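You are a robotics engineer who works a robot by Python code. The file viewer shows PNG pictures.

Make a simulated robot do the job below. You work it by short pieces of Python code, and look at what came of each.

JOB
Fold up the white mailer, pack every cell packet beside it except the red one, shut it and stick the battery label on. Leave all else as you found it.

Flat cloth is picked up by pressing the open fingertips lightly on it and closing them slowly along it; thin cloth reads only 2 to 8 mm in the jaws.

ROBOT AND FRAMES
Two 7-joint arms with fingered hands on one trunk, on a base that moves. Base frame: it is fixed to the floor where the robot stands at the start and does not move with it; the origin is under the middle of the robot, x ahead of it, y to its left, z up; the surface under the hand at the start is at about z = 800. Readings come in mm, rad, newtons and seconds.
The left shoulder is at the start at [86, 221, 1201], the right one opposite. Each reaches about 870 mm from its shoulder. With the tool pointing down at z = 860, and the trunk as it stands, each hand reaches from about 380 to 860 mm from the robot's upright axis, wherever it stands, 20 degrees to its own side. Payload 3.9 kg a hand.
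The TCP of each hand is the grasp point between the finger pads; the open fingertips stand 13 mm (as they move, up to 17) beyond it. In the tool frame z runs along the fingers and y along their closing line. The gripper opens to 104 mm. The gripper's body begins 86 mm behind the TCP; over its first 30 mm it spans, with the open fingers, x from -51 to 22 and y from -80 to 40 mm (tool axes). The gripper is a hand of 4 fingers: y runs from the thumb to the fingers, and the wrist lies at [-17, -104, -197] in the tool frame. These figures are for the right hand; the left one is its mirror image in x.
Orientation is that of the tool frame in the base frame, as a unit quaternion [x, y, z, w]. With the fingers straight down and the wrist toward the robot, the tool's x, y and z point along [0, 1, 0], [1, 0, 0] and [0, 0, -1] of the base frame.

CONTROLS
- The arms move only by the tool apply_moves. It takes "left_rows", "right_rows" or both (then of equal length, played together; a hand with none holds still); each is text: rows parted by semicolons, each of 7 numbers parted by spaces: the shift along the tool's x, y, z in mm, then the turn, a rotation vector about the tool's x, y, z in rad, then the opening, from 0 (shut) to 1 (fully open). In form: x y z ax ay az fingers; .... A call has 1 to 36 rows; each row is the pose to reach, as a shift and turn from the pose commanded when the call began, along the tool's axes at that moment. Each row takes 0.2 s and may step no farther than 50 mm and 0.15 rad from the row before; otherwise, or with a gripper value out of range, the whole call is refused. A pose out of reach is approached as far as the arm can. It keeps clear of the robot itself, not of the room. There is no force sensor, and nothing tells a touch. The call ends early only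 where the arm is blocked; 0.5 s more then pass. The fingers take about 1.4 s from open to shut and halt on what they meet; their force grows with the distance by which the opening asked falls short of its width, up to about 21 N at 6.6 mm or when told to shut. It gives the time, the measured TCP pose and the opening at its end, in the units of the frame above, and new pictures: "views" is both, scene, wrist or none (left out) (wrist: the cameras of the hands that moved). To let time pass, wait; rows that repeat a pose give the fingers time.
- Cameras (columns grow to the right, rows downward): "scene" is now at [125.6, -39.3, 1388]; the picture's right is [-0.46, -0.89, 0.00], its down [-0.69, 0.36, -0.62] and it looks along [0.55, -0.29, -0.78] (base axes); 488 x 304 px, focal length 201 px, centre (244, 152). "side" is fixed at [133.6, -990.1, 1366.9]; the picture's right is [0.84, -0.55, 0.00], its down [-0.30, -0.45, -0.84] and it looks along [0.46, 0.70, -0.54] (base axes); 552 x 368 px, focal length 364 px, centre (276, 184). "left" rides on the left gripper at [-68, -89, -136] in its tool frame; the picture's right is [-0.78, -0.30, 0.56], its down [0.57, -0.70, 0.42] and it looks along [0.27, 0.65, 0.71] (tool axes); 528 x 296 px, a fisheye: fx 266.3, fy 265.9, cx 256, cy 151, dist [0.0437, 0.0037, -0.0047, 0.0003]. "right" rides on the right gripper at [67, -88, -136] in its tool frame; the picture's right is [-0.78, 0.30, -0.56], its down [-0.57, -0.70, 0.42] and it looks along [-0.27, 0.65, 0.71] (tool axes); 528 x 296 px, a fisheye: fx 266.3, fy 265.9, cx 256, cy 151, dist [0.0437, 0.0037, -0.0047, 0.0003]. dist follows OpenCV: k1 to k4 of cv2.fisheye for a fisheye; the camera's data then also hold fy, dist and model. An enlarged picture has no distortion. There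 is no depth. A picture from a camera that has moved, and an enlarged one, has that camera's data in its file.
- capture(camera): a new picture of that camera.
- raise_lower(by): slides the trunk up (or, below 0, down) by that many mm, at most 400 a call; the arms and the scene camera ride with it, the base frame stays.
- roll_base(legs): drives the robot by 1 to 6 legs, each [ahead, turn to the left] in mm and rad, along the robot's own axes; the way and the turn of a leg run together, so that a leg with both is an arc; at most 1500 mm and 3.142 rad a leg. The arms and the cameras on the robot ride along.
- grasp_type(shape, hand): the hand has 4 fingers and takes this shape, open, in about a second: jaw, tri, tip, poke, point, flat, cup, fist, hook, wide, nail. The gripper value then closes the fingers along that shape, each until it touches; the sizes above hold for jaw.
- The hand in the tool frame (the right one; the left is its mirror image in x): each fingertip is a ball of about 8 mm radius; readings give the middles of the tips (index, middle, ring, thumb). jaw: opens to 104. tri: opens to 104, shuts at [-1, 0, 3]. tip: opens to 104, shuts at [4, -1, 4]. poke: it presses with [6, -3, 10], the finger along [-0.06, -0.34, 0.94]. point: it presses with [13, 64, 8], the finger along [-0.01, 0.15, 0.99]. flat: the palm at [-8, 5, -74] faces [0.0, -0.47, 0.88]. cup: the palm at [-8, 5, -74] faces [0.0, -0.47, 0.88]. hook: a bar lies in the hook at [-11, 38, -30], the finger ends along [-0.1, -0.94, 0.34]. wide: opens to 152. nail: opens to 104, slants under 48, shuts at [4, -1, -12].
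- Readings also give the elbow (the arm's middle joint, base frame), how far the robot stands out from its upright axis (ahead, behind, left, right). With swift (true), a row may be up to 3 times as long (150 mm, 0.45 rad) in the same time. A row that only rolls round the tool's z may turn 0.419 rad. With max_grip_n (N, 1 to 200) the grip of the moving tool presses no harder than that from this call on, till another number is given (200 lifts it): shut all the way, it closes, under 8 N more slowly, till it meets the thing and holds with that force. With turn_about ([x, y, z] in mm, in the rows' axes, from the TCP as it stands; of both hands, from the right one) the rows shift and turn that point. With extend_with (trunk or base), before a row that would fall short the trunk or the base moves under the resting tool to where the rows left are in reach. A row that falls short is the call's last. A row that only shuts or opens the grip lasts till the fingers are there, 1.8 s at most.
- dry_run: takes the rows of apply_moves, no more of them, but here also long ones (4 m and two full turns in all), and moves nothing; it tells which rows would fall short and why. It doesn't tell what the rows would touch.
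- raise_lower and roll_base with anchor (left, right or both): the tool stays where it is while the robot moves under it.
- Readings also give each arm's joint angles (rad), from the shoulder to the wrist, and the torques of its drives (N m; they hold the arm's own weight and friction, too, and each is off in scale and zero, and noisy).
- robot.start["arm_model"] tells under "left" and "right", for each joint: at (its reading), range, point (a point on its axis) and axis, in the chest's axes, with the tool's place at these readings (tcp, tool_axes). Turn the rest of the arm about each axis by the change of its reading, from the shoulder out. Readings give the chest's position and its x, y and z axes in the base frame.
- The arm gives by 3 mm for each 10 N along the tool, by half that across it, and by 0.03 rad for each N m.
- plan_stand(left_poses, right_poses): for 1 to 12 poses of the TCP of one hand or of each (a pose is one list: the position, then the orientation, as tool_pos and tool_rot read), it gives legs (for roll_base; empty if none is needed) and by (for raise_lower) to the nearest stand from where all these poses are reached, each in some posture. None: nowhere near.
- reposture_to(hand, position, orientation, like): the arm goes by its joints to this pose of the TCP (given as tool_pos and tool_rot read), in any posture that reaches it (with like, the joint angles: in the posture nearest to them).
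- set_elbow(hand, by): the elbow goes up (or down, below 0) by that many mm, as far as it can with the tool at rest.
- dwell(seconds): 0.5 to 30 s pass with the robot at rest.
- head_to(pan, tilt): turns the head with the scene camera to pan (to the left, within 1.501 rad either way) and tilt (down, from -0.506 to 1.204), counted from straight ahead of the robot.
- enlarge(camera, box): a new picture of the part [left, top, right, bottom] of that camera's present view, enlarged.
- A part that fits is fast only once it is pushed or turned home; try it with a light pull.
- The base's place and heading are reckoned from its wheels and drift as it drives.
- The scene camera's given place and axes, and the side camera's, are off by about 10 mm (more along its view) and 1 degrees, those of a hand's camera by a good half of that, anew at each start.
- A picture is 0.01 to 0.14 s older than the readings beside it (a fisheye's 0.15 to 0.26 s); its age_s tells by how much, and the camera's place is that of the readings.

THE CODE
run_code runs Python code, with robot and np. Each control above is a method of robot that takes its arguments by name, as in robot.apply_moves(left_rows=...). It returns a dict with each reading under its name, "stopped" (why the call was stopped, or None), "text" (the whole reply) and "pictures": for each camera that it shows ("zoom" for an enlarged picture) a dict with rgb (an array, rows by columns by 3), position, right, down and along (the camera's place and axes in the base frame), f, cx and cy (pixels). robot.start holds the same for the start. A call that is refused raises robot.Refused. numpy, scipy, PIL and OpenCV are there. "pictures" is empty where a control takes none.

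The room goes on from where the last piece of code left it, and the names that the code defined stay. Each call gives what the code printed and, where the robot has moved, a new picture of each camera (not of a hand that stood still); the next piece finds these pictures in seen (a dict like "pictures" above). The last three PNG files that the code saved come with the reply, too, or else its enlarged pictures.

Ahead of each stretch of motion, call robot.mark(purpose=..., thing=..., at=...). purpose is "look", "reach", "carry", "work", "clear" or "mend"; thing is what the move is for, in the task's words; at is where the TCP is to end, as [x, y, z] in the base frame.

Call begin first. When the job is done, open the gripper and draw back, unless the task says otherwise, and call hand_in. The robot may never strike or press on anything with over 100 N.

Request:
begin()

```text
The code runs in /workdir/runs/start0.
clock: 0.0
left_tool_pos: [601.9, 76.1, 1096.4]
left_tool_rot: [0.707, 0.707, -0.001, -0.001]
left_gripper_width: 103.4
left_shape: jaw
left_fingertips: [[-12.0, 58.8, 3.8], [11.2, 59.5, 3.8], [34.6, 60.5, 0.6], [-0.6, -60.2, 1.2]]
left_joint angles: [0.878, 0.33, -0.431, 1.885, 0.356, -1.941, 0.759]
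left_joint torques: [16.11, 0.42, 4.97, 5.6, -0.88, 0.63, 0.21]
left_elbow: [327.2, 265.8, 1044.0]
right_tool_pos: [454.8, -357.2, 1002.7]
right_tool_rot: [0.707, 0.707, 0.0, -0.001]
right_gripper_width: 103.7
right_shape: jaw
right_fingertips: [[12.2, 59.5, 3.1], [-11.5, 59.4, 3.6], [-35.5, 58.5, 0.3], [0.2, -59.4, 0.5]]
right_joint angles: [0.072, 2.555, -0.632, 2.421, 0.611, -0.103, 1.717]
right_joint torques: [5.5, 8.02, 4.26, -4.04, -0.01, -0.01, 0.08]
right_elbow: [84.7, -395.6, 1427.9]
trunk travel left (down, up): [-646.0, 294.0]
robot x, y, heading: [-1.7, -1.2, -0.0]
stands out: [679.0, 235.0, 334.0, 473.0]
chest position: [-0.4, 0.5, 1192.8]
chest axes: [[1.0, 0.0, -0.0002], [0.0, 1.0, 0.0001], [0.0002, -0.0001, 1.0]]
head pan, tilt: [-0.48, 0.899]
at 0 s; pictures: scene, right, left, side
```

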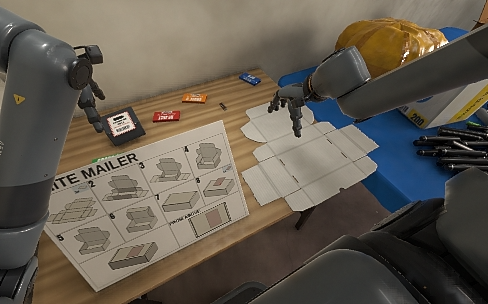

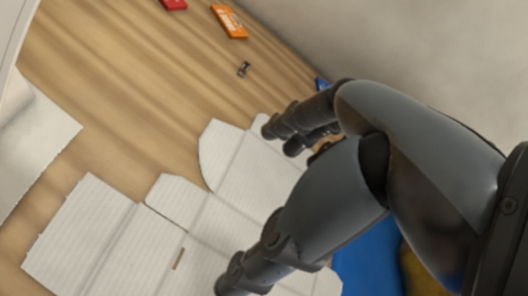

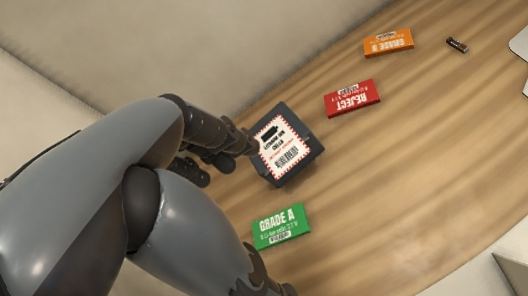

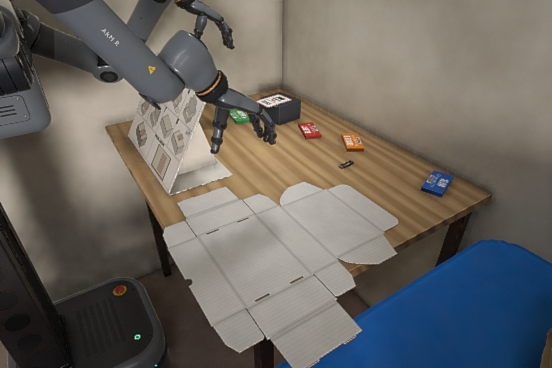

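```python
from PIL import Image
import os
print(robot.start.keys())
for k,v in robot.start['pictures'].items():
    print(k,{a:(b if a!='rgb' else b.shape) for a,b in v.items()})
print(robot.start['arm_model'])
def save(p,name,scale=1):
    im=Image.fromarray(np.asarray(p['rgb']).astype(np.uint8))
    if scale!=1: im=im.resize((int(im.width*scale),int(im.height*scale)),Image.LANCZOS)
    im.save(name)
r=robot.enlarge(camera='scene',box=[40,115,260,295])
print(r['text']); print({a:(b if a!='rgb' else b.shape) for a,b in r['pictures']['zoom'].items()})
save(r['pictures']['zoom'],'card.png')
```

```text
dict_keys(['stopped', 'text', 'clock', 'left_tool_pos', 'left_tool_rot', 'left_gripper_width', 'left_shape', 'left_fingertips', 'left_joint angles', 'left_joint torques', 'left_elbow', 'right_tool_pos', 'right_tool_rot', 'right_gripper_width', 'right_shape', 'right_fingertips', 'right_joint angles', 'right_joint torques', 'right_elbow', 'trunk travel left (down, up)', 'robot x, y, heading', 'stands out', 'chest position', 'chest axes', 'head pan, tilt', 'pictures', 'arm_model'])
scene {'position': array([ 125.6,  -39.3, 1388. ]), 'right': array([-0.4617, -0.887 ,  0.    ]), 'down': array([-0.6945,  0.3614, -0.6222]), 'along': array([ 0.5519, -0.2872, -0.7829]), 'f': 201.4, 'cx': 244.0, 'cy': 152.0, 'age_s': 0.03, 'rgb': (304, 488, 3)}
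right {'position': array([ 365.3, -290.6, 1137.5]), 'right': array([ 0.2957, -0.7757,  0.5574]), 'down': array([-0.7015, -0.5725, -0.4245]), 'along': array([ 0.6485, -0.2655, -0.7134]), 'f': 266.3, 'cx': 256.0, 'cy': 151.0, 'fy': 265.9, 'dist': array([ 0.0437,  0.0037, -0.0047,  0.0003]), 'model': 'fisheye', 'age_s': 0.174, 'rgb': (296, 528, 3)}
left {'position': array([ 512.5,    8. , 1232.1]), 'right': array([-0.2968, -0.7756, -0.5571]), 'down': array([-0.7012,  0.573 , -0.4242]), 'along': array([ 0.6483,  0.2647, -0.714 ]), 'f': 266.3, 'cx': 256.0, 'cy': 151.0, 'fy': 265.9, 'dist': array([ 0.0437,  0.0037, -0.0047,  0.0003]), 'model': 'fisheye', 'age_s': 0.196, 'rgb': (296, 528, 3)}
side {'position': array([ 133.6, -990.1, 1366.9]), 'right': array([ 0.8369, -0.5474,  0.    ]), 'down': array([-0.2968, -0.4538, -0.8402]), 'along': array([ 0.4599,  0.7031, -0.5423]), 'f': 364.0, 'cx': 276.0, 'cy': 184.0, 'age_s': 0.102, 'rgb': (368, 552, 3)}
{'left': {'at': [0.8779, 0.33074, -0.43127, 1.88496, 0.35692, -1.94116, 0.75869], 'range': [[-1.15192, 2.96706], [-0.40143, 2.56563], [-2.56563, 2.56563], [0.03491, 2.51327], [-2.86234, 2.86234], [-2.00713, 2.00713], [-3.00197, 3.00197]], 'point': [[69.8, 153.7, 0.1], [85.6, 221.0, 7.2], [152.3, 239.9, -45.0], [325.6, 266.0, -150.6], [388.1, 196.7, -86.8], [496.9, 92.8, 100.0], [529.9, 92.9, 56.0]], 'axis': [[0.0, -0.9554, -0.2954], [0.6387, -0.2273, 0.7351], [-0.7691, -0.2179, 0.6008], [-0.2455, -0.7672, -0.5926], [-0.3235, 0.6411, -0.696], [-0.5493, -0.7261, -0.4135], [-0.6011, -0.0004, 0.7992]], 'slides': [False, False, False, False, False, False, False], 'tcp': [601.2, 76.1, -96.7], 'tool_axes': [[-0.0007, 1.0, 0.0], [1.0, 0.0007, -0.0009], [-0.0009, 0.0, -1.0]]}, 'right': {'at': [0.07103, 2.55551, -0.63233, 2.42042, 0.61087, -0.10367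, 1.7174], 'range': [[-1.15192, 2.96706], [-0.40143, 2.56563], [-2.56563, 2.56563], [0.03491, 2.51327], [-2.86234, 2.86234], [-2.00713, 2.00713], [-3.00197, 3.00197]], 'point': [[69.8, -153.4, 0.1], [71.3, -222.9, 0.2], [67.4, -270.9, 72.3], [83.2, -397.1, 232.6], [165.0, -407.5, 155.2], [349.6, -374.9, 5.7], [382.7, -374.9, -38.2]], 'axis': [[0.0, -0.9553, 0.2956], [-0.9975, -0.021, -0.068], [-0.0451, -0.5536, 0.8316], [0.545, 0.684, 0.4848], [0.5866, 0.102, -0.8034], [0.79, 0.146, 0.5954], [0.6019, -0.0004, -0.7986]], 'slides': [False, False, False, False, False, False, False], 'tcp': [454.1, -358.2, -190.9], 'tool_axes': [[0.0004, 1.0, -0.0002], [1.0, -0.0004, 0.0001], [0.0001, -0.0002, -1.0]]}}
1.69 times; it has an f, cx and cy of its own
{'position': array([ 125.6,  -39.3, 1388. ]), 'right': array([-0.4617, -0.887 ,  0.    ]), 'down': array([-0.6945,  0.3614, -0.6222]), 'along': array([ 0.5519, -0.2872, -0.7829]), 'f': 340.2, 'cx': 402.8, 'cy': 62.5, 'age_s': 0.03, 'rgb': (304, 488, 3)}
at 0 s; pictures: card.png
```

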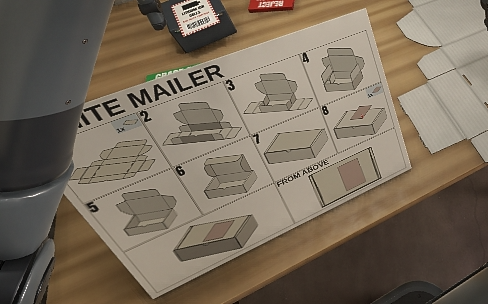

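```python
def zoom(cam,box,name=None,scale=2):
    r=robot.enlarge(camera=cam,box=[int(b) for b in box])
    p=r['pictures']['zoom']
    if name: save(p,name,scale)
    return p
def sheet(ps,name,cols=2,scale=1.5):
    ims=[Image.fromarray(np.asarray(p['rgb']).astype(np.uint8)) for p in ps]
    w=int(max(i.width for i in ims)*scale);h=int(max(i.height for i in ims)*scale)
    rows=(len(ims)+cols-1)//cols
    S=Image.new('RGB',(w*cols,h*rows))
    for k,i in enumerate(ims):
        S.paste(i.resize((int(i.width*scale),int(i.height*scale)),Image.LANCZOS),((k%cols)*w,(k//cols)*h))
    S.save(name)
sheet([zoom('scene',[40,175,121,226]),zoom('scene',[90,160,171,211]),zoom('scene',[130,145,211,196]),zoom('scene',[160,130,241,181])],'a.png')
sheet([zoom('scene',[55,212,136,263]),zoom('scene',[105,195,186,246]),zoom('scene',[145,178,226,229]),zoom('scene',[170,162,251,213])],'b.png')
sheet([zoom('scene',[90,232,171,283]),zoom('scene',[165,195,246,246])],'c.png',cols=1,scale=2)
```

```text
at 0 s; pictures: a.png, b.png, c.png
```

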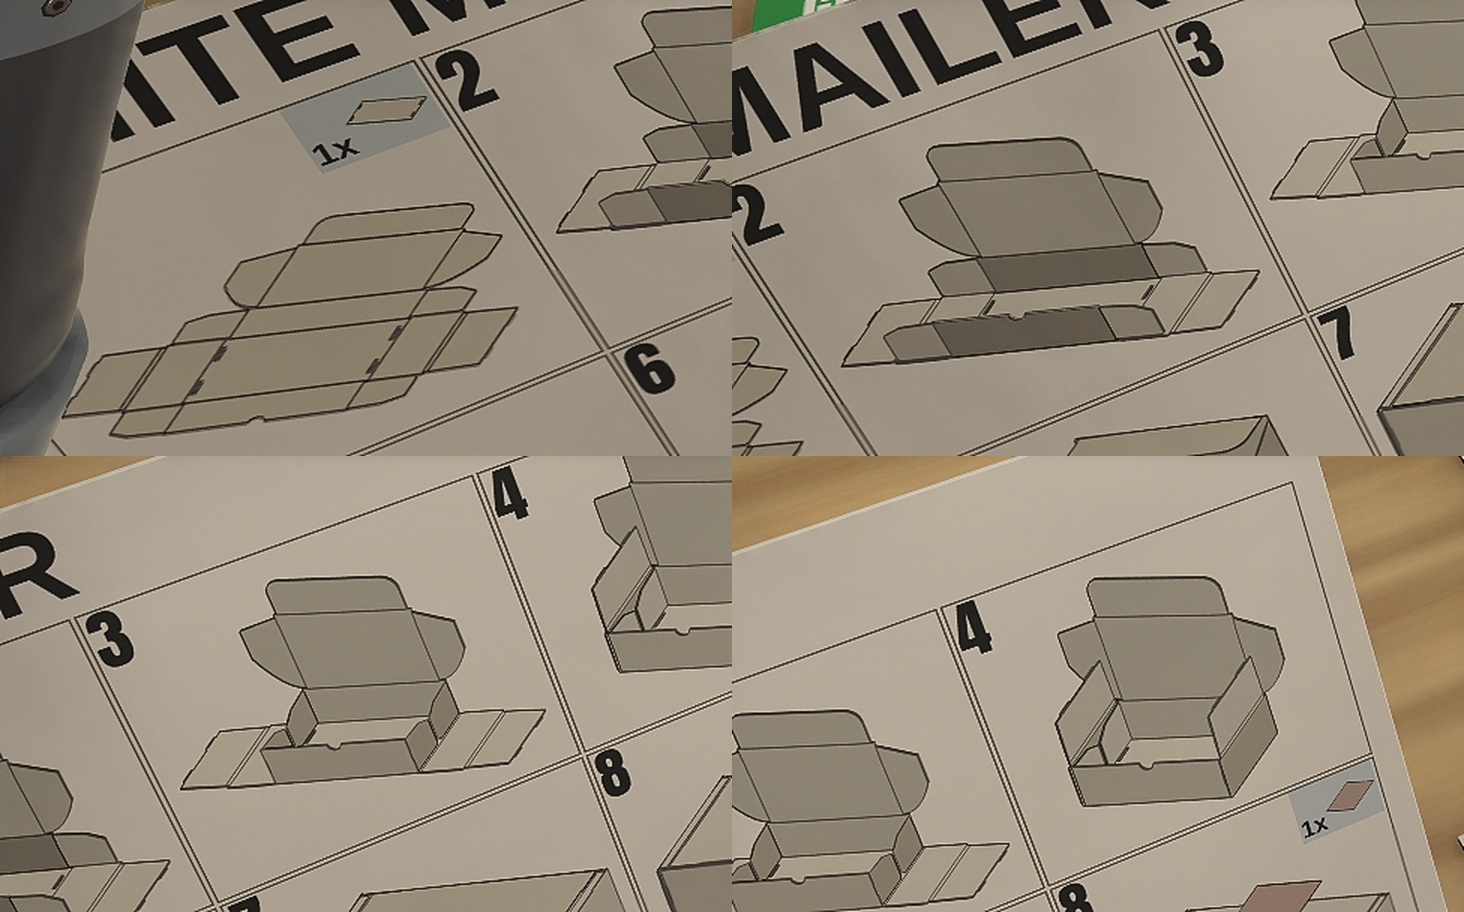

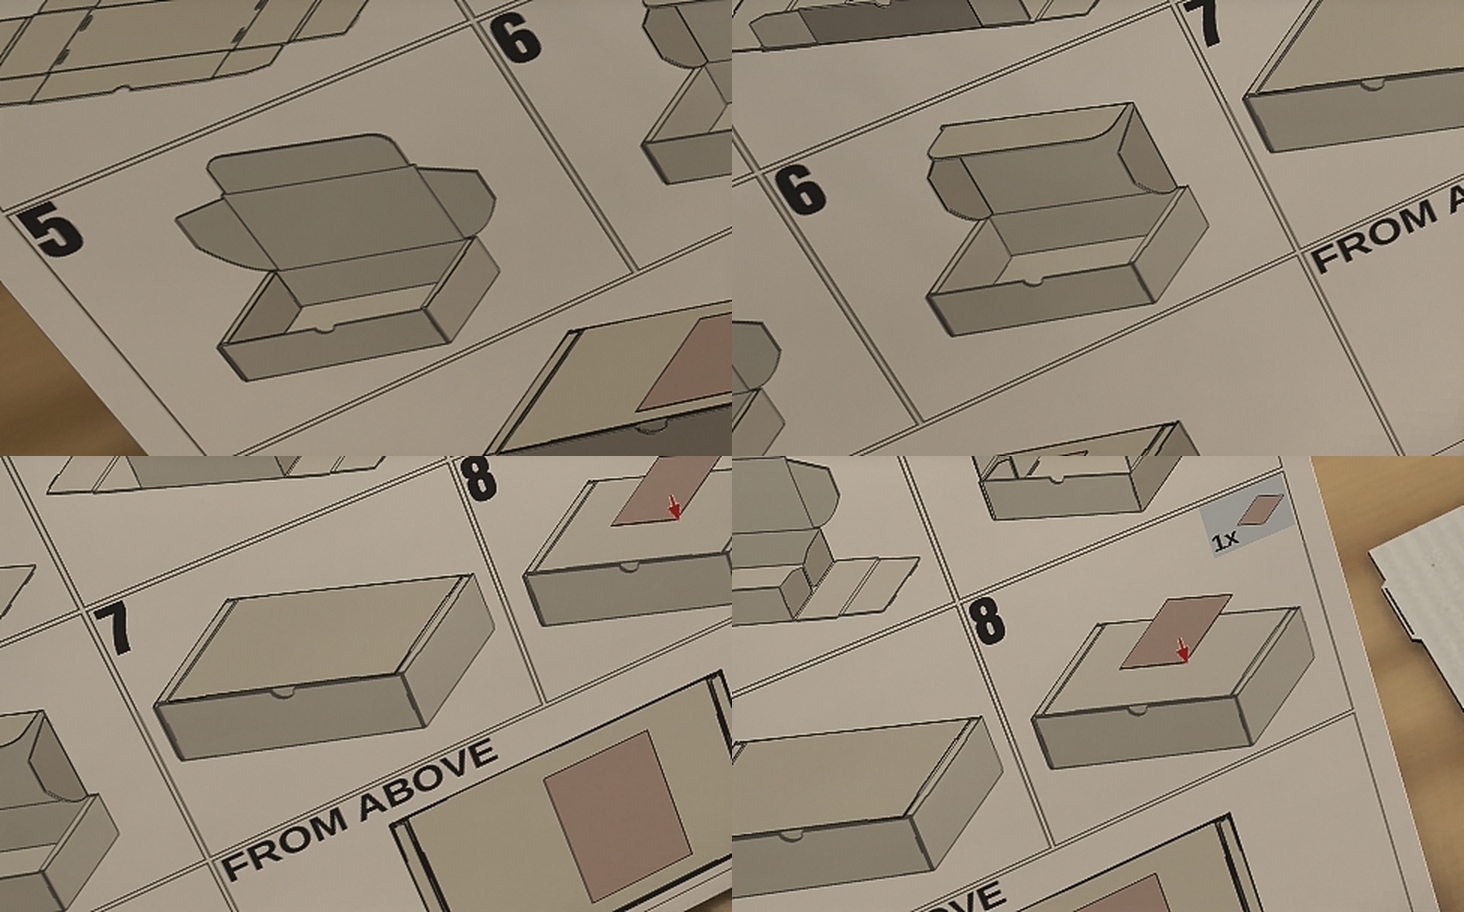

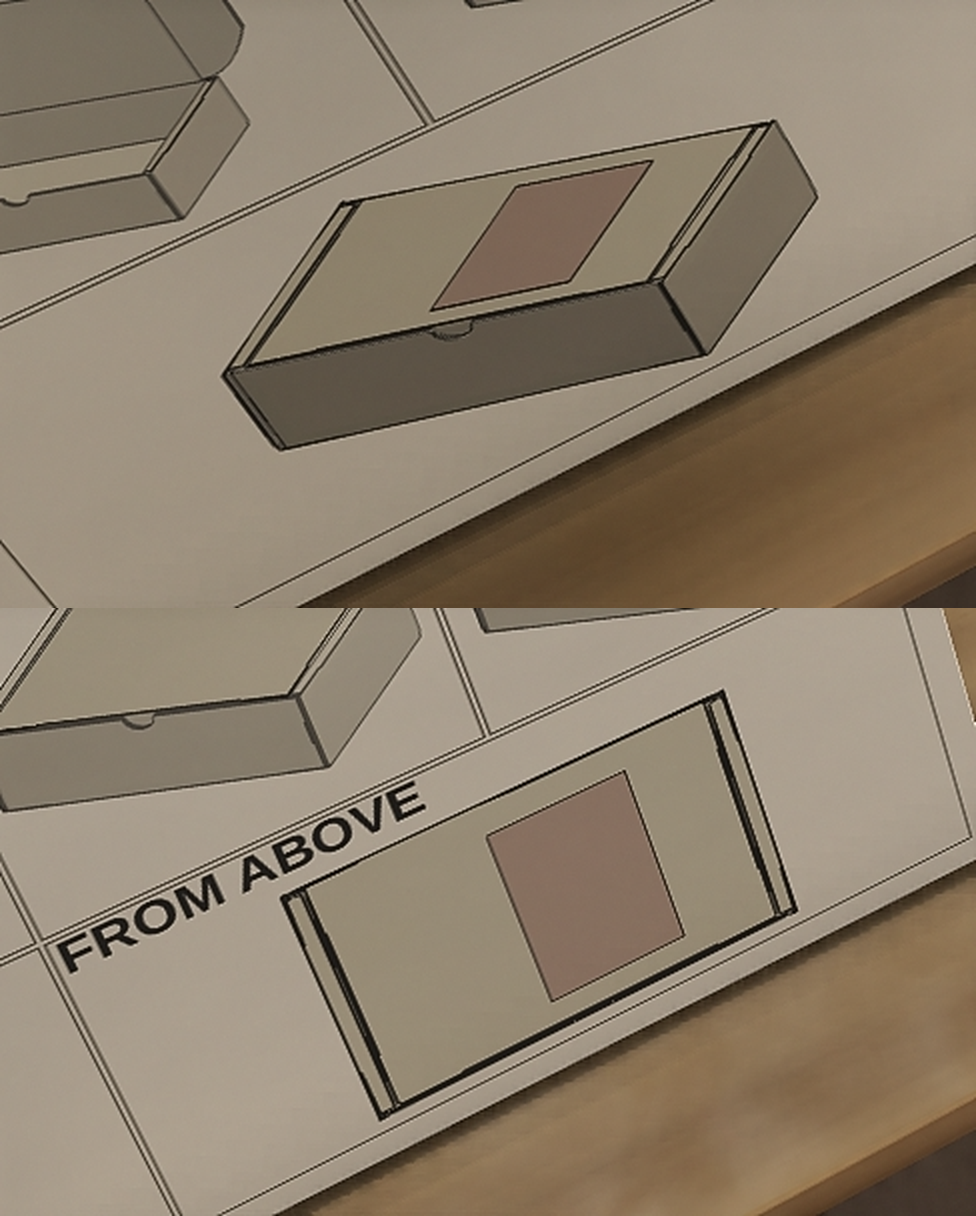

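```python
Z={}
Z['side_blank']=zoom('side',[150,165,430,368],'a.png',2.5)
Z['scene_blank']=zoom('scene',[225,90,405,220],'b.png',2.5)
sheet([zoom('side',[215,80,335,160]),zoom('side',[320,125,470,225]),zoom('scene',[85,90,185,160]),zoom('scene',[170,60,270,125])],'c.png')
```

```text
at 0 s; pictures: a.png, b.png, c.png
```

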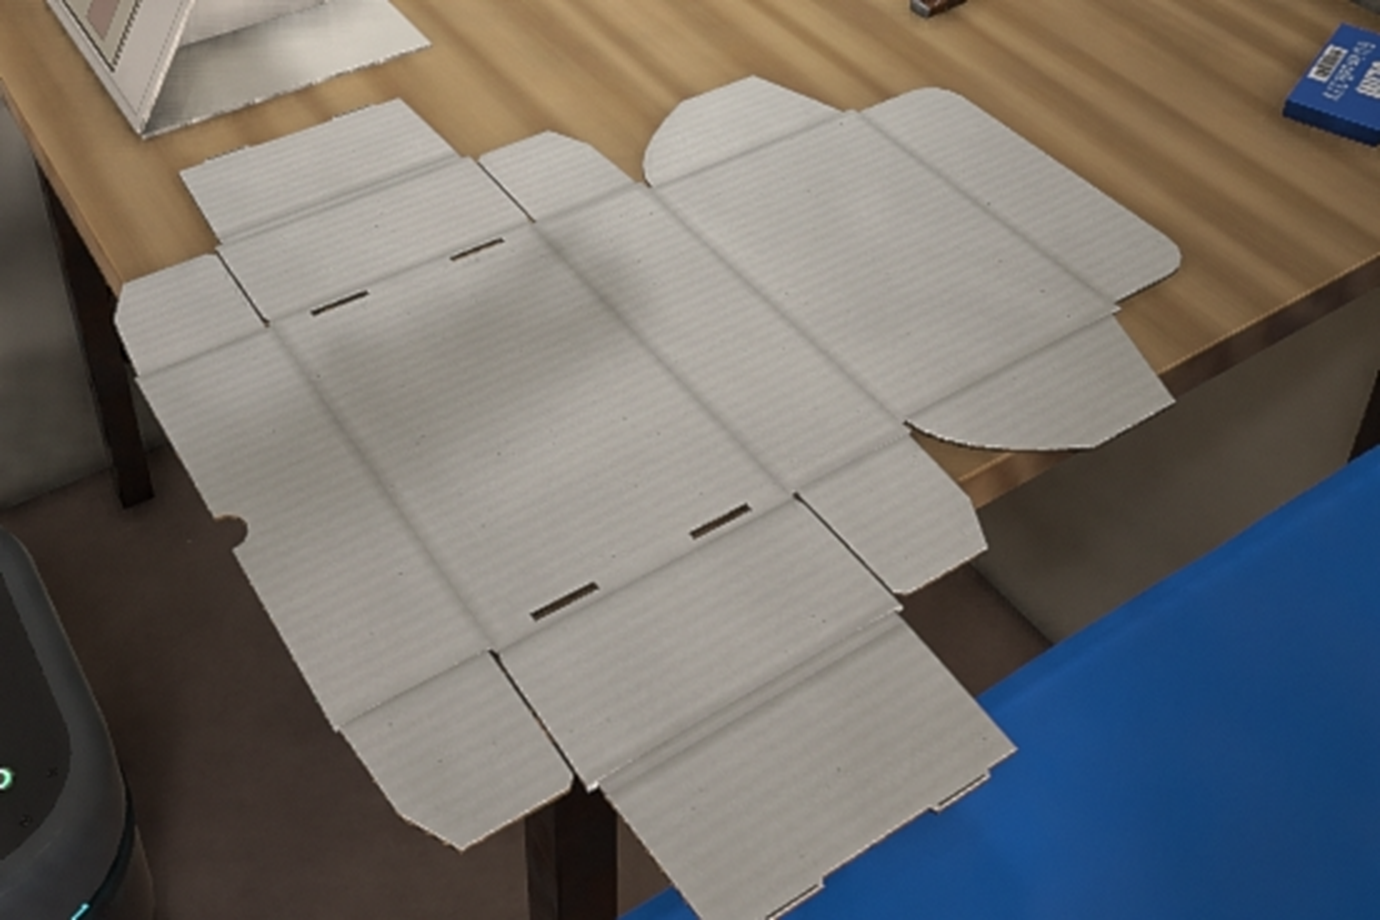

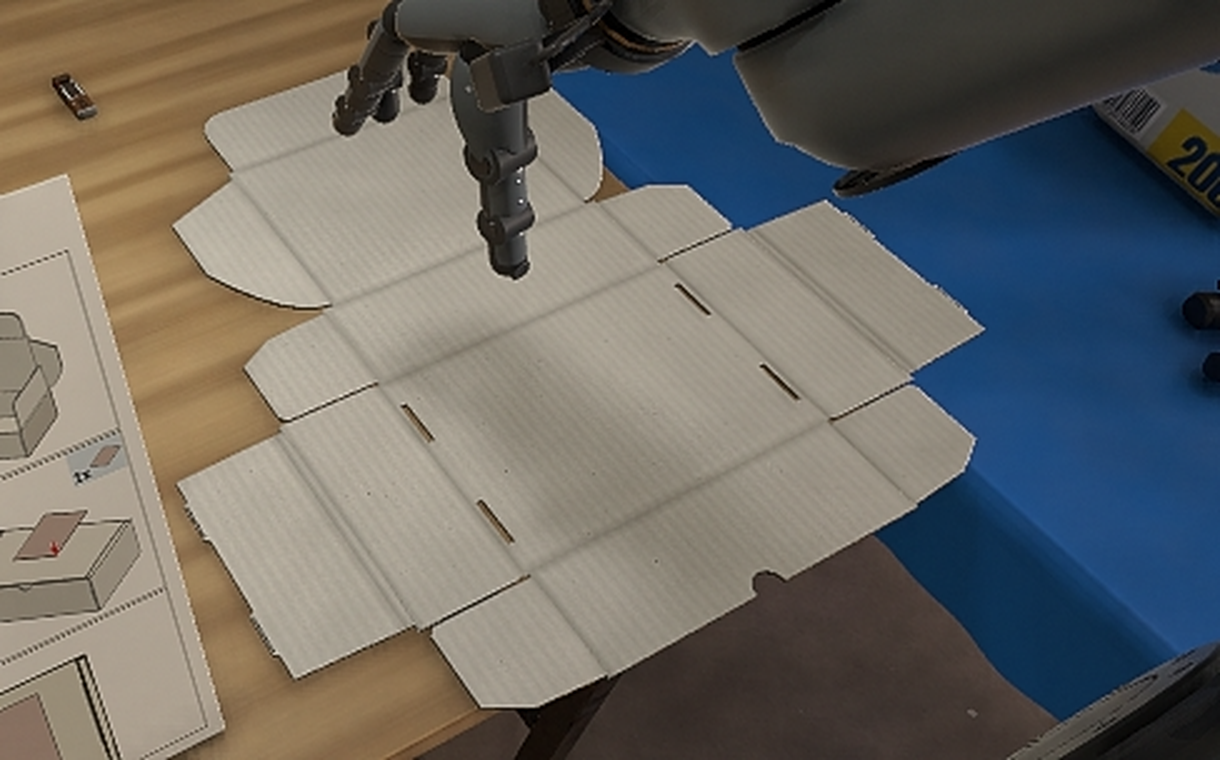

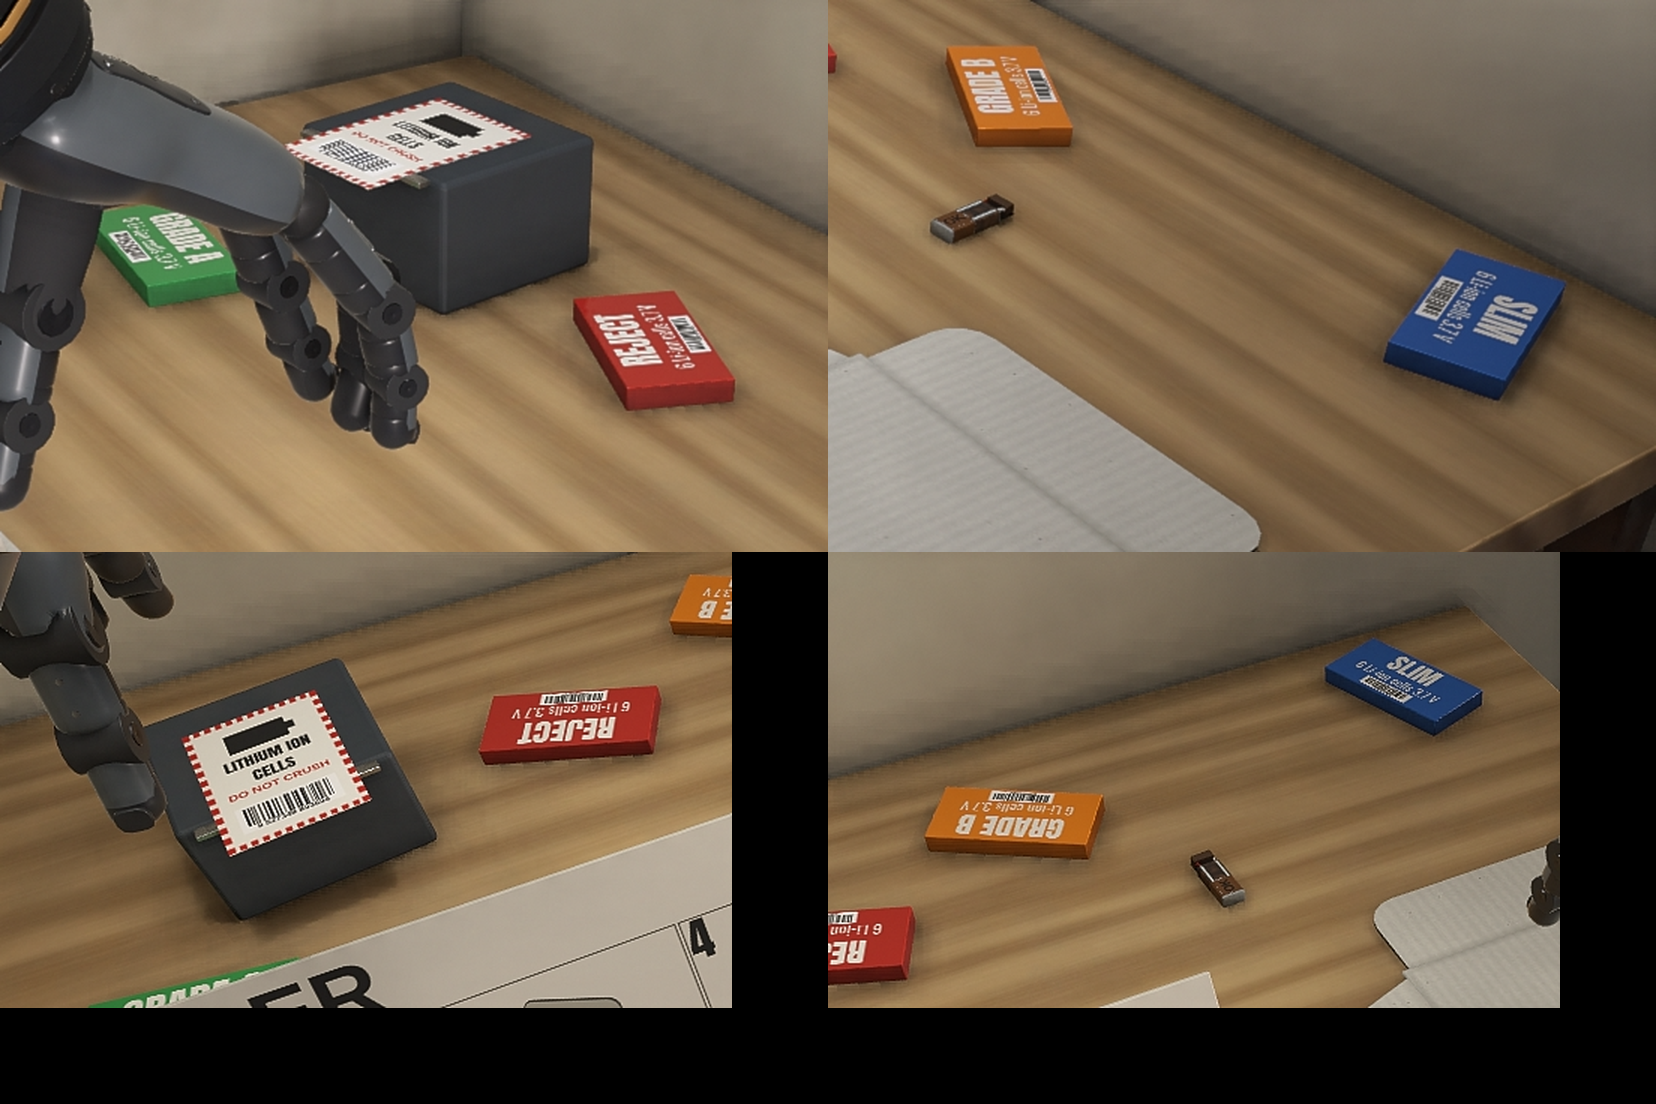

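```python
import cv2
from scipy.spatial.transform import Rotation as Rot
from scipy.optimize import least_squares
np.set_printoptions(precision=1,suppress=True,linewidth=160)
def ray(p,u,v):
    if p.get('model')=='fisheye':
        K=np.array([[p['f'],0,p['cx']],[0,p['fy'],p['cy']],[0,0,1.]])
        x,y=cv2.fisheye.undistortPoints(np.array([[[u,v]]],float),K,np.array(p['dist'],float))[0,0]
    else:
        x=(u-p['cx'])/p['f'];y=(v-p['cy'])/p['f']
    d=x*np.array(p['right'])+y*np.array(p['down'])+np.array(p['along'])
    return np.array(p['position'],float),d/np.linalg.norm(d)
def onz(p,u,v,z=800):
    o,d=ray(p,u,v);return o+d*(z-o[2])/d[2]
def proj(p,X):
    X=np.atleast_2d(np.array(X,float))-np.array(p['position'])
    c=np.stack([X@p['right'],X@p['down'],X@p['along']],1)
    if p.get('model')=='fisheye':
        r=np.hypot(c[:,0],c[:,1]);th=np.arctan2(r,c[:,2]);k=p['dist']
        td=th*(1+k[0]*th**2+k[1]*th**4+k[2]*th**6+k[3]*th**8)
        return np.stack([p['f']*td*c[:,0]/r+p['cx'],p['fy']*td*c[:,1]/r+p['cy']],1)
    return np.stack([p['f']*c[:,0]/c[:,2]+p['cx'],p['f']*c[:,1]/c[:,2]+p['cy']],1)
def tri(obs):
    A=np.zeros((3,3));b=np.zeros(3);rs=[]
    for p,u,v in obs:
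        o,d=ray(p,u,v);M=np.eye(3)-np.outer(d,d);A+=M;b+=M@o;rs.append((o,M))
    X=np.linalg.solve(A,b)
    return X,[round(float(np.linalg.norm(M@(X-o))),1) for o,M in rs]
pts={ # name: side(x2.5), scene(x2.5)
'baseFL':((268,325),(528,577)),'baseFR':((493,651),(832,420)),'baseBL':((534,221),(378,384)),'baseBR':((796,494),(660,262)),
'frontTL':((136,377),(608,677)),'frontTR':((338,729),(917,504)),
'backTL':((648,186),(329,307)),'backTR':((906,425),(595,202)),
'innerL_F':((181,172),(296,678)),'innerL_B':((399,99),(177,485)),'innerR_B':((1016,748),(826,201)),
'dustL':((752,76),(174,226)),'lidL':((856,111),(232,174)),
'slotLF0':((312,313),(512,541)),'slotLF1':((367,293),(480,501)),'slotLB0':((451,258),(432,441)),'slotLB1':((503,240),(405,405)),
'slotRF0':((531,616),(798,398)),'slotRF1':((597,585),(763,365)),'slotRB0':((692,536),(709,314)),'slotRB1':((748,508),(678,284)),
'earFR':((462,850),(975,439)),'earBR':((987,547),(688,185)),'earBL':((549,131),(245,369)),
}
for k,(a,b) in pts.items():
    X,e=tri([(Z['side_blank'],a[0]/2.5,a[1]/2.5),(Z['scene_blank'],b[0]/2.5,b[1]/2.5)])
    print(k,X,e,onz(Z['side_blank'],a[0]/2.5,a[1]/2.5,803)[:2],onz(Z['scene_blank'],b[0]/2.5,b[1]/2.5,803)[:2])
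S=robot.start['pictures']
def ortho(p,x0,x1,y0,y1,z=800,s=1.0):
    # x up, y left
    H=int((x1-x0)*s);W=int((y1-y0)*s)
    xs=x1-(np.arange(H)+.5)/s; ys=y1-(np.arange(W)+.5)/s
    XX,YY=np.meshgrid(xs,ys,indexing='ij')
    uv=proj(p,np.stack([XX.ravel(),YY.ravel(),np.full(XX.size,z)],1)).astype(np.float32)-0.5
    im=cv2.remap(np.asarray(p['rgb']).astype(np.uint8),uv[:,0].reshape(H,W),uv[:,1].reshape(H,W),cv2.INTER_CUBIC)
    for x in range(int(np.ceil(x0/100))*100,int(x1),100):
        r=int((x1-x)*s);cv2.line(im,(0,r),(W,r),(0,255,255),1);cv2.putText(im,str(x),(2,r-2),0,.45,(255,255,0),1)
    for y in range(int(np.ceil(y0/100))*100,int(y1),100):
        c=int((y1-y)*s);cv2.line(im,(c,0),(c,H),(0,255,255),1);cv2.putText(im,str(y),(c+2,12),0,.45,(255,255,0),1)
    return im
Image.fromarray(ortho(S['side'],200,1100,-800,600)).save('a.png')
Image.fromarray(ortho(S['scene'],200,1100,-800,600)).save('b.png')
```

```text
baseFL [ 325.9 -349.3  802.1] [7.2, 7.2] [ 333.2 -347.8] [ 318.  -347.5]
baseFR [ 326.6 -585.3  797.5] [5.9, 5.9] [ 331.  -587.9] [ 318.5 -578.3]
baseBL [ 481.8 -351.1  801.6] [9.6, 9.6] [ 492.3 -347.2] [ 469.9 -347.5]
baseBR [ 483.4 -585.9  795.7] [8.4, 8.4] [ 488.8 -588.2] [ 469.4 -575. ]
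frontTL [ 257.5 -349.4  802.7] [5.7, 5.7] [ 263.2 -348.4] [ 251.6 -348.6]
frontTR [ 258.3 -583.2  796.8] [4.8, 4.8] [ 261.9 -586.9] [ 252.  -576.5]
backTL [ 552.9 -358.6  800.7] [10.3, 10.3] [ 564.  -354.7] [ 538.7 -353.8]
backTR [ 550.9 -583.1  798.8] [9.8, 9.8] [ 560.1 -582.2] [ 536.  -573.8]
innerL_F [ 333.7 -203.2  806.9] [8.0, 8.0] [ 343.8 -194.2] [ 326.6 -203.4]
innerL_B [ 472.1 -203.4  804.8] [10.1, 10.1] [ 485.1 -193.9] [ 461.5 -202.2]
innerR_B [ 475.4 -736.3  793.5] [7.9, 7.9] [ 478.8 -738.9] [ 460.8 -720.4]
dustL [ 669.4 -301.4  802.2] [11.8, 11.8] [ 685.1 -292.9] [ 652.9 -297.1]
lidL [ 700.7 -365.4  799.7] [12.1, 12.1] [ 714.6 -360.1] [ 680.9 -358.6]
slotLF0 [ 348.1 -354.8  803.4] [7.2, 7.2] [ 356.  -351.5] [ 340.6 -353.5]
slotLF1 [ 378.9 -355.2  802.5] [7.5, 7.5] [ 387.  -352.6] [ 370.6 -353.2]
slotLB0 [ 428.2 -355.1  802.9] [8.6, 8.6] [ 437.9 -350.9] [ 418.4 -352.7]
slotLB1 [ 459.3 -356.4  802.1] [9.1, 9.1] [ 469.3 -352.6] [ 448.5 -353.4]
slotRF0 [ 348.7 -579.   798. ] [5.9, 5.9] [ 353.1 -581.2] [ 340.5 -572.4]
slotRF1 [ 380.1 -580.2  797.1] [7.0, 7.0] [ 385.1 -582.5] [ 370.1 -572.1]
slotRB0 [ 429.7 -580.5  797. ] [7.4, 7.4] [ 434.9 -582.5] [ 418.4 -571.8]
slotRB1 [ 460.2 -581.1  796.9] [7.6, 7.6] [ 465.4 -583. ] [ 448.2 -572. ]
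earFR [ 275.5 -654.3  794.5] [4.9, 4.9] [ 278.3 -658.6] [ 268.4 -644.2]
earBR [ 534.2 -657.3  796. ] [8.7, 8.7] [ 539.9 -658.7] [ 518.9 -644.6]
earBL [ 532.  -282.4  802.7] [10.8, 10.8] [ 545.1 -275.3] [ 518.8 -279.5]
at 0 s; pictures: a.png, b.png
```

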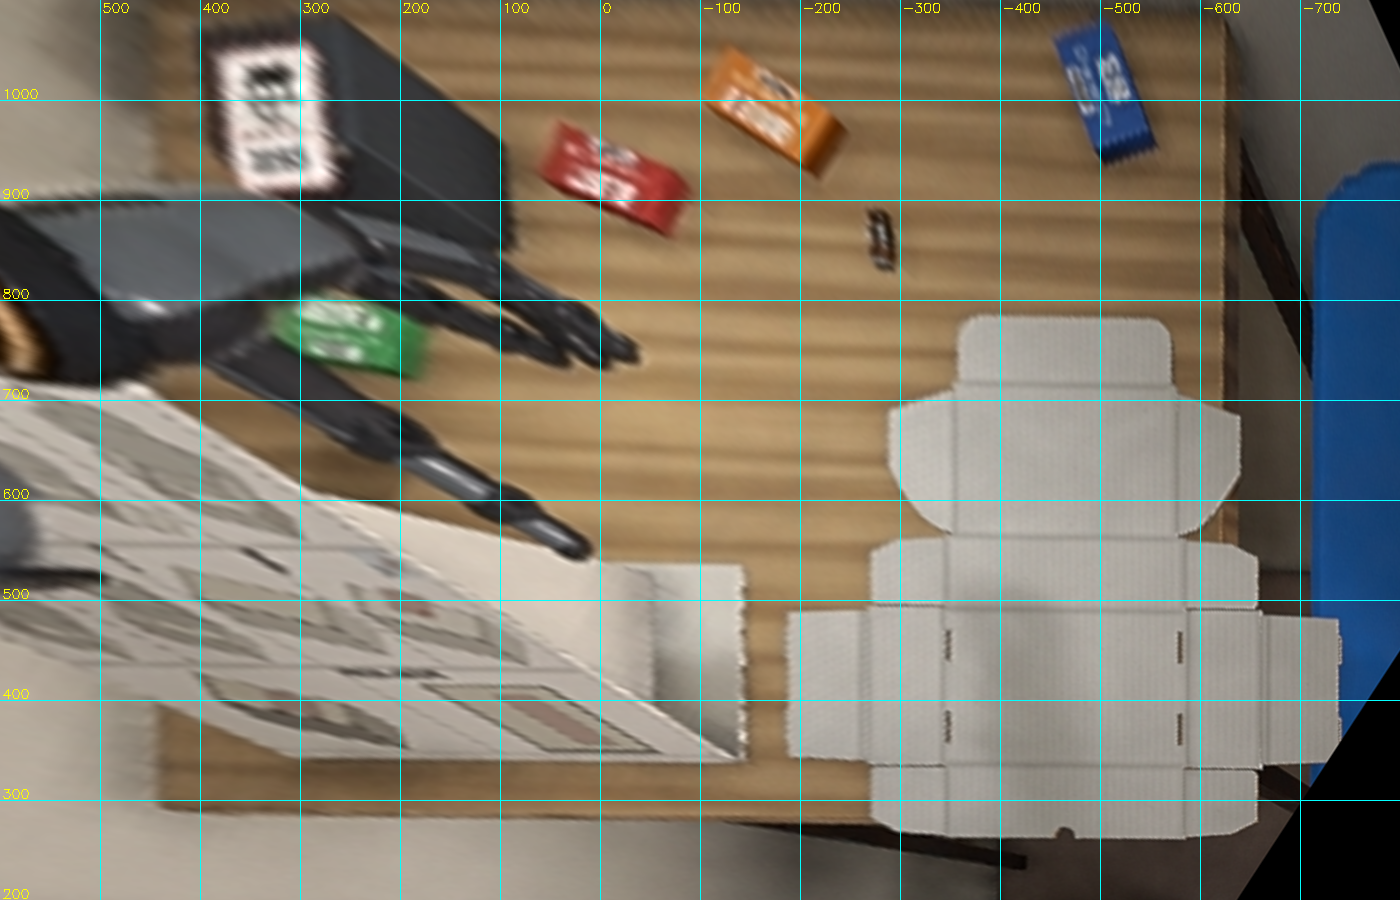

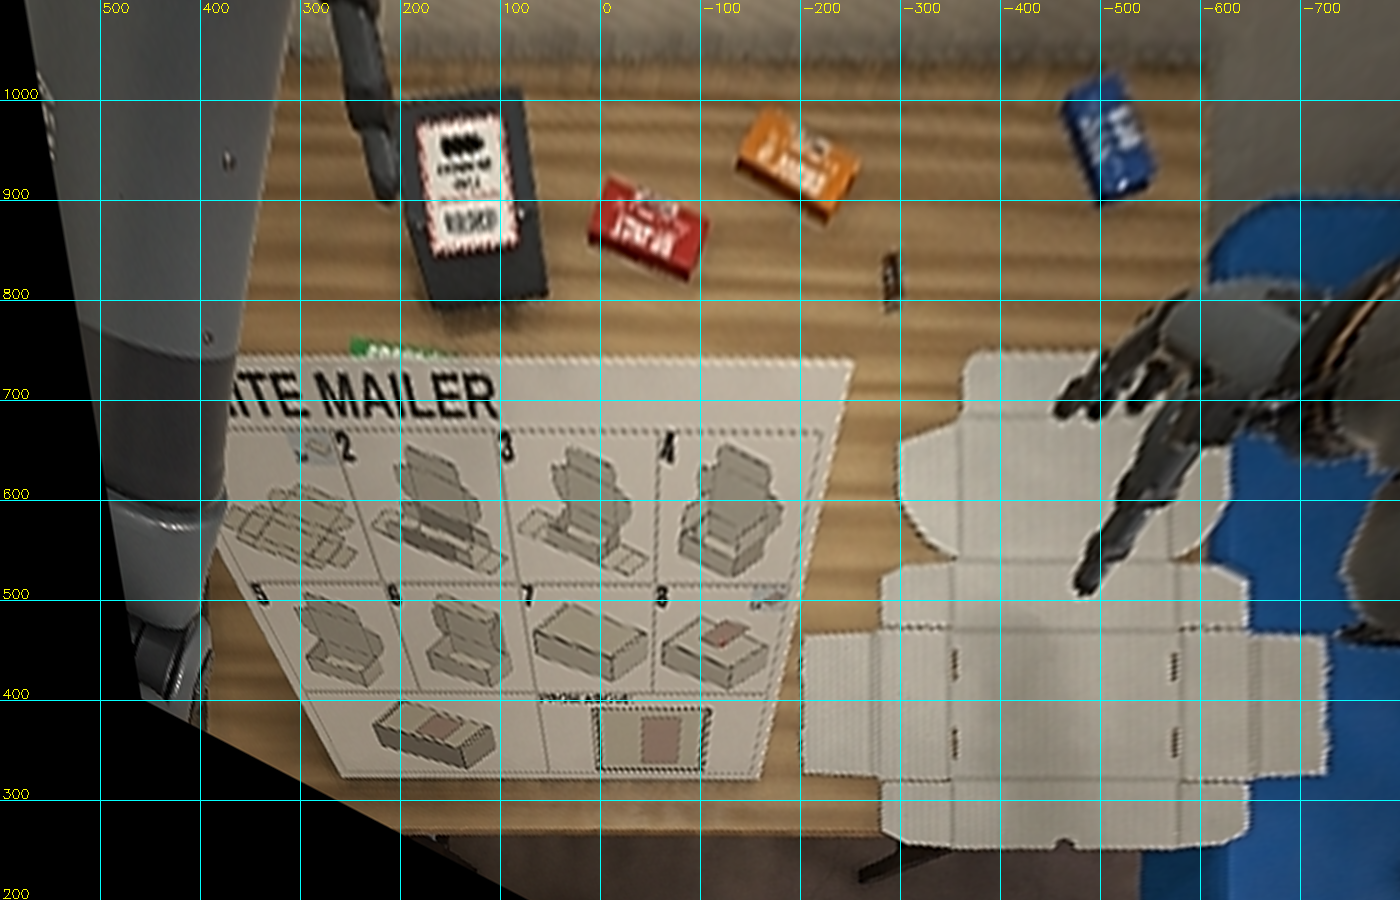

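```python
robot.mark(purpose="look",thing="floor in front of the white mailer",at=[454.8,-357.2,1002.7])
r=robot.head_to(pan=-1.45,tilt=0.95)
print(r['text'])
P_floor=r['pictures']['scene']
save(P_floor,'a.png',2.5)
```

```text
clock: 1.6
left_tool_pos: [601.9, 76.1, 1096.4]
left_tool_rot: [0.707, 0.707, -0.001, -0.001]
left_gripper_width: 103.4
left_shape: jaw
left_fingertips: [[-12.0, 58.8, 3.8], [11.2, 59.5, 3.8], [34.6, 60.5, 0.6], [-0.6, -60.2, 1.2]]
left_joint angles: [0.878, 0.33, -0.431, 1.885, 0.356, -1.941, 0.759]
left_joint torques: [16.01, 0.53, 5.08, 5.61, -0.87, 0.64, 0.23]
left_elbow: [327.2, 265.8, 1044.0]
right_tool_pos: [454.8, -357.2, 1002.7]
right_tool_rot: [0.707, 0.707, 0.0, -0.001]
right_gripper_width: 103.7
right_shape: jaw
right_fingertips: [[12.2, 59.5, 3.1], [-11.5, 59.4, 3.6], [-35.5, 58.5, 0.3], [0.2, -59.4, 0.5]]
right_joint angles: [0.072, 2.555, -0.632, 2.421, 0.611, -0.103, 1.717]
right_joint torques: [5.51, 7.96, 4.2, -4.09, 0.0, -0.01, 0.07]
right_elbow: [84.7, -395.6, 1427.9]
trunk travel left (down, up): [-646.0, 294.0]
robot x, y, heading: [-1.7, -1.2, -0.0]
stands out: [679.0, 235.0, 334.0, 473.0]
chest position: [-0.4, 0.5, 1192.8]
chest axes: [[1.0, 0.0, -0.0001], [0.0, 1.0, 0.0001], [0.0001, -0.0001, 1.0]]
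head pan, tilt: [-1.45, 0.949]
at 2 s; pictures: scene, side, a.png
```

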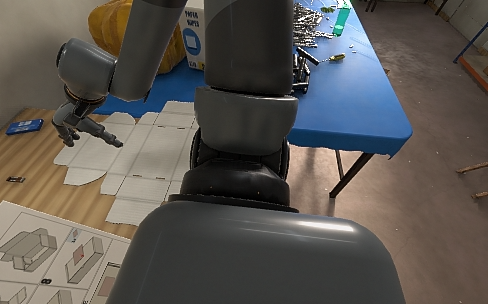

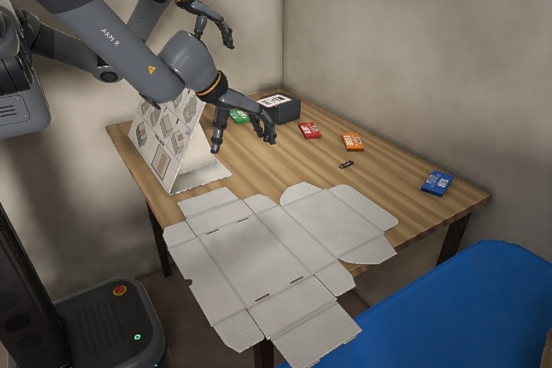

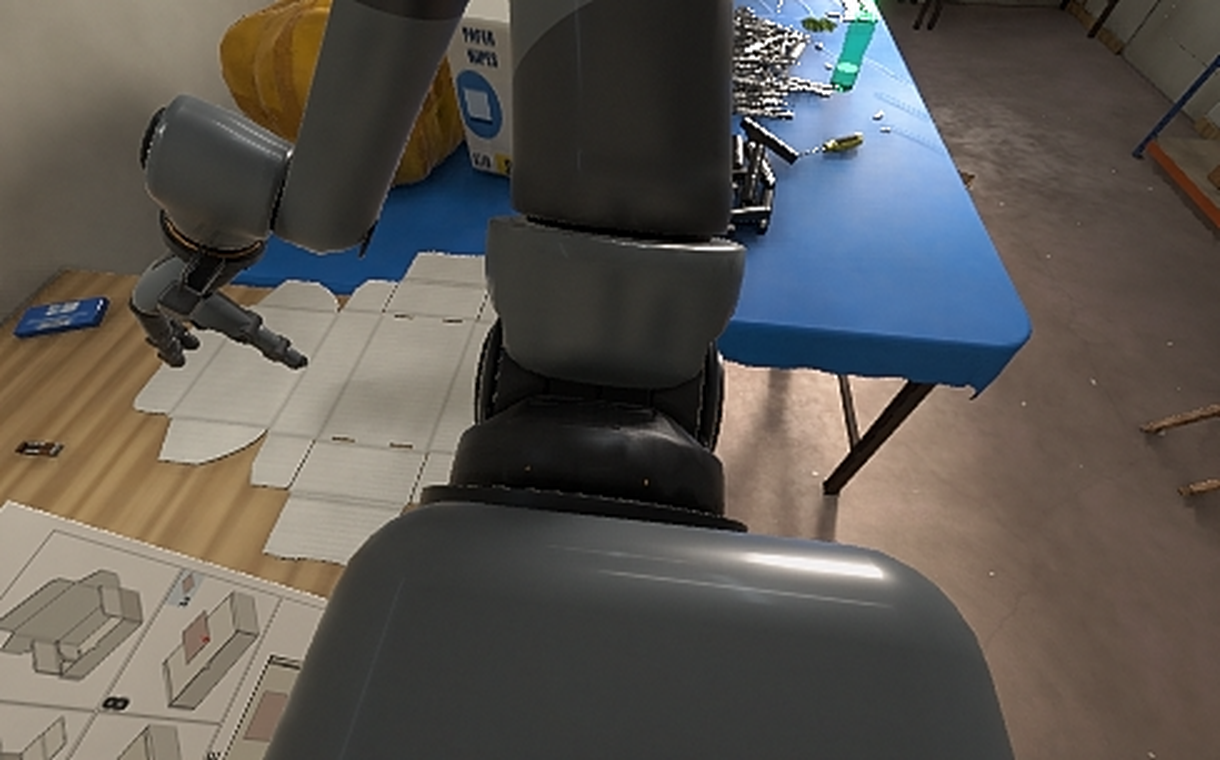

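```python
print({a:b for a,b in P_floor.items() if a!='rgb'})
for z in (700,724,750):
    print(z,onz(P_floor,1030/2.5,335/2.5,z),onz(P_floor,740/2.5,320/2.5,z),onz(P_floor,260/2.5,282/2.5,z),onz(P_floor,880/2.5,5/2.5,z))
print('leg',onz(P_floor,832/2.5,492/2.5,0), onz(P_floor,1145/2.5,430/2.5,0),onz(P_floor,1180/2.5,492/2.5,0))
for z in (700,724,750): print(z,onz(S['side'],280,366,z),onz(S['side'],470,243,z),onz(S['side'],380,300,z))
Image.fromarray(ortho(P_floor,-900,1100,-1500,300,z=724,s=0.5)).save('a.png')
Image.fromarray(ortho(S['side'],-400,800,-800,700,z=0,s=0.6)).save('b.png')
Z['b']=zoom('side',[0,130,200,368],'c.png',2.5)
```

```text
{'position': array([  60. ,  -80.9, 1383.8]), 'right': array([-1. , -0.1,  0. ]), 'down': array([-0.1,  0.8, -0.6]), 'along': array([ 0.1, -0.6, -0.8]), 'f': 201.4, 'cx': 244.0, 'cy': 152.0, 'age_s': 0.041}
700 [-612.8 -754.8  700. ] [-100.3 -728.6  700. ] [ 821.1 -716.2  700. ] [ -639.5 -2318.1   700. ]
724 [-589.2 -731.2  724. ] [ -94.6 -705.9  724. ] [ 794.4 -693.9  724. ] [ -615.  -2239.6   724. ]
750 [-563.6 -705.6  750. ] [ -88.5 -681.3  750. ] [ 765.5 -669.8  750. ] [ -588.4 -2154.5   750. ]
leg [-511.5 -743.     0. ] [-1519.7 -1074.7     0. ] [-1518.8  -865.6     0. ]
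700 [ 355.8 -664.3  700. ] [ 976.8 -658.1  700. ] [ 631.2 -659.1  700. ]
724 [ 347.8 -676.   724. ] [ 946.4 -670.   724. ] [ 613.3 -671.   724. ]
750 [ 339.2 -688.7  750. ] [ 913.6 -683.   750. ] [ 593.9 -683.9  750. ]
at 2 s; pictures: a.png, b.png, c.png
```

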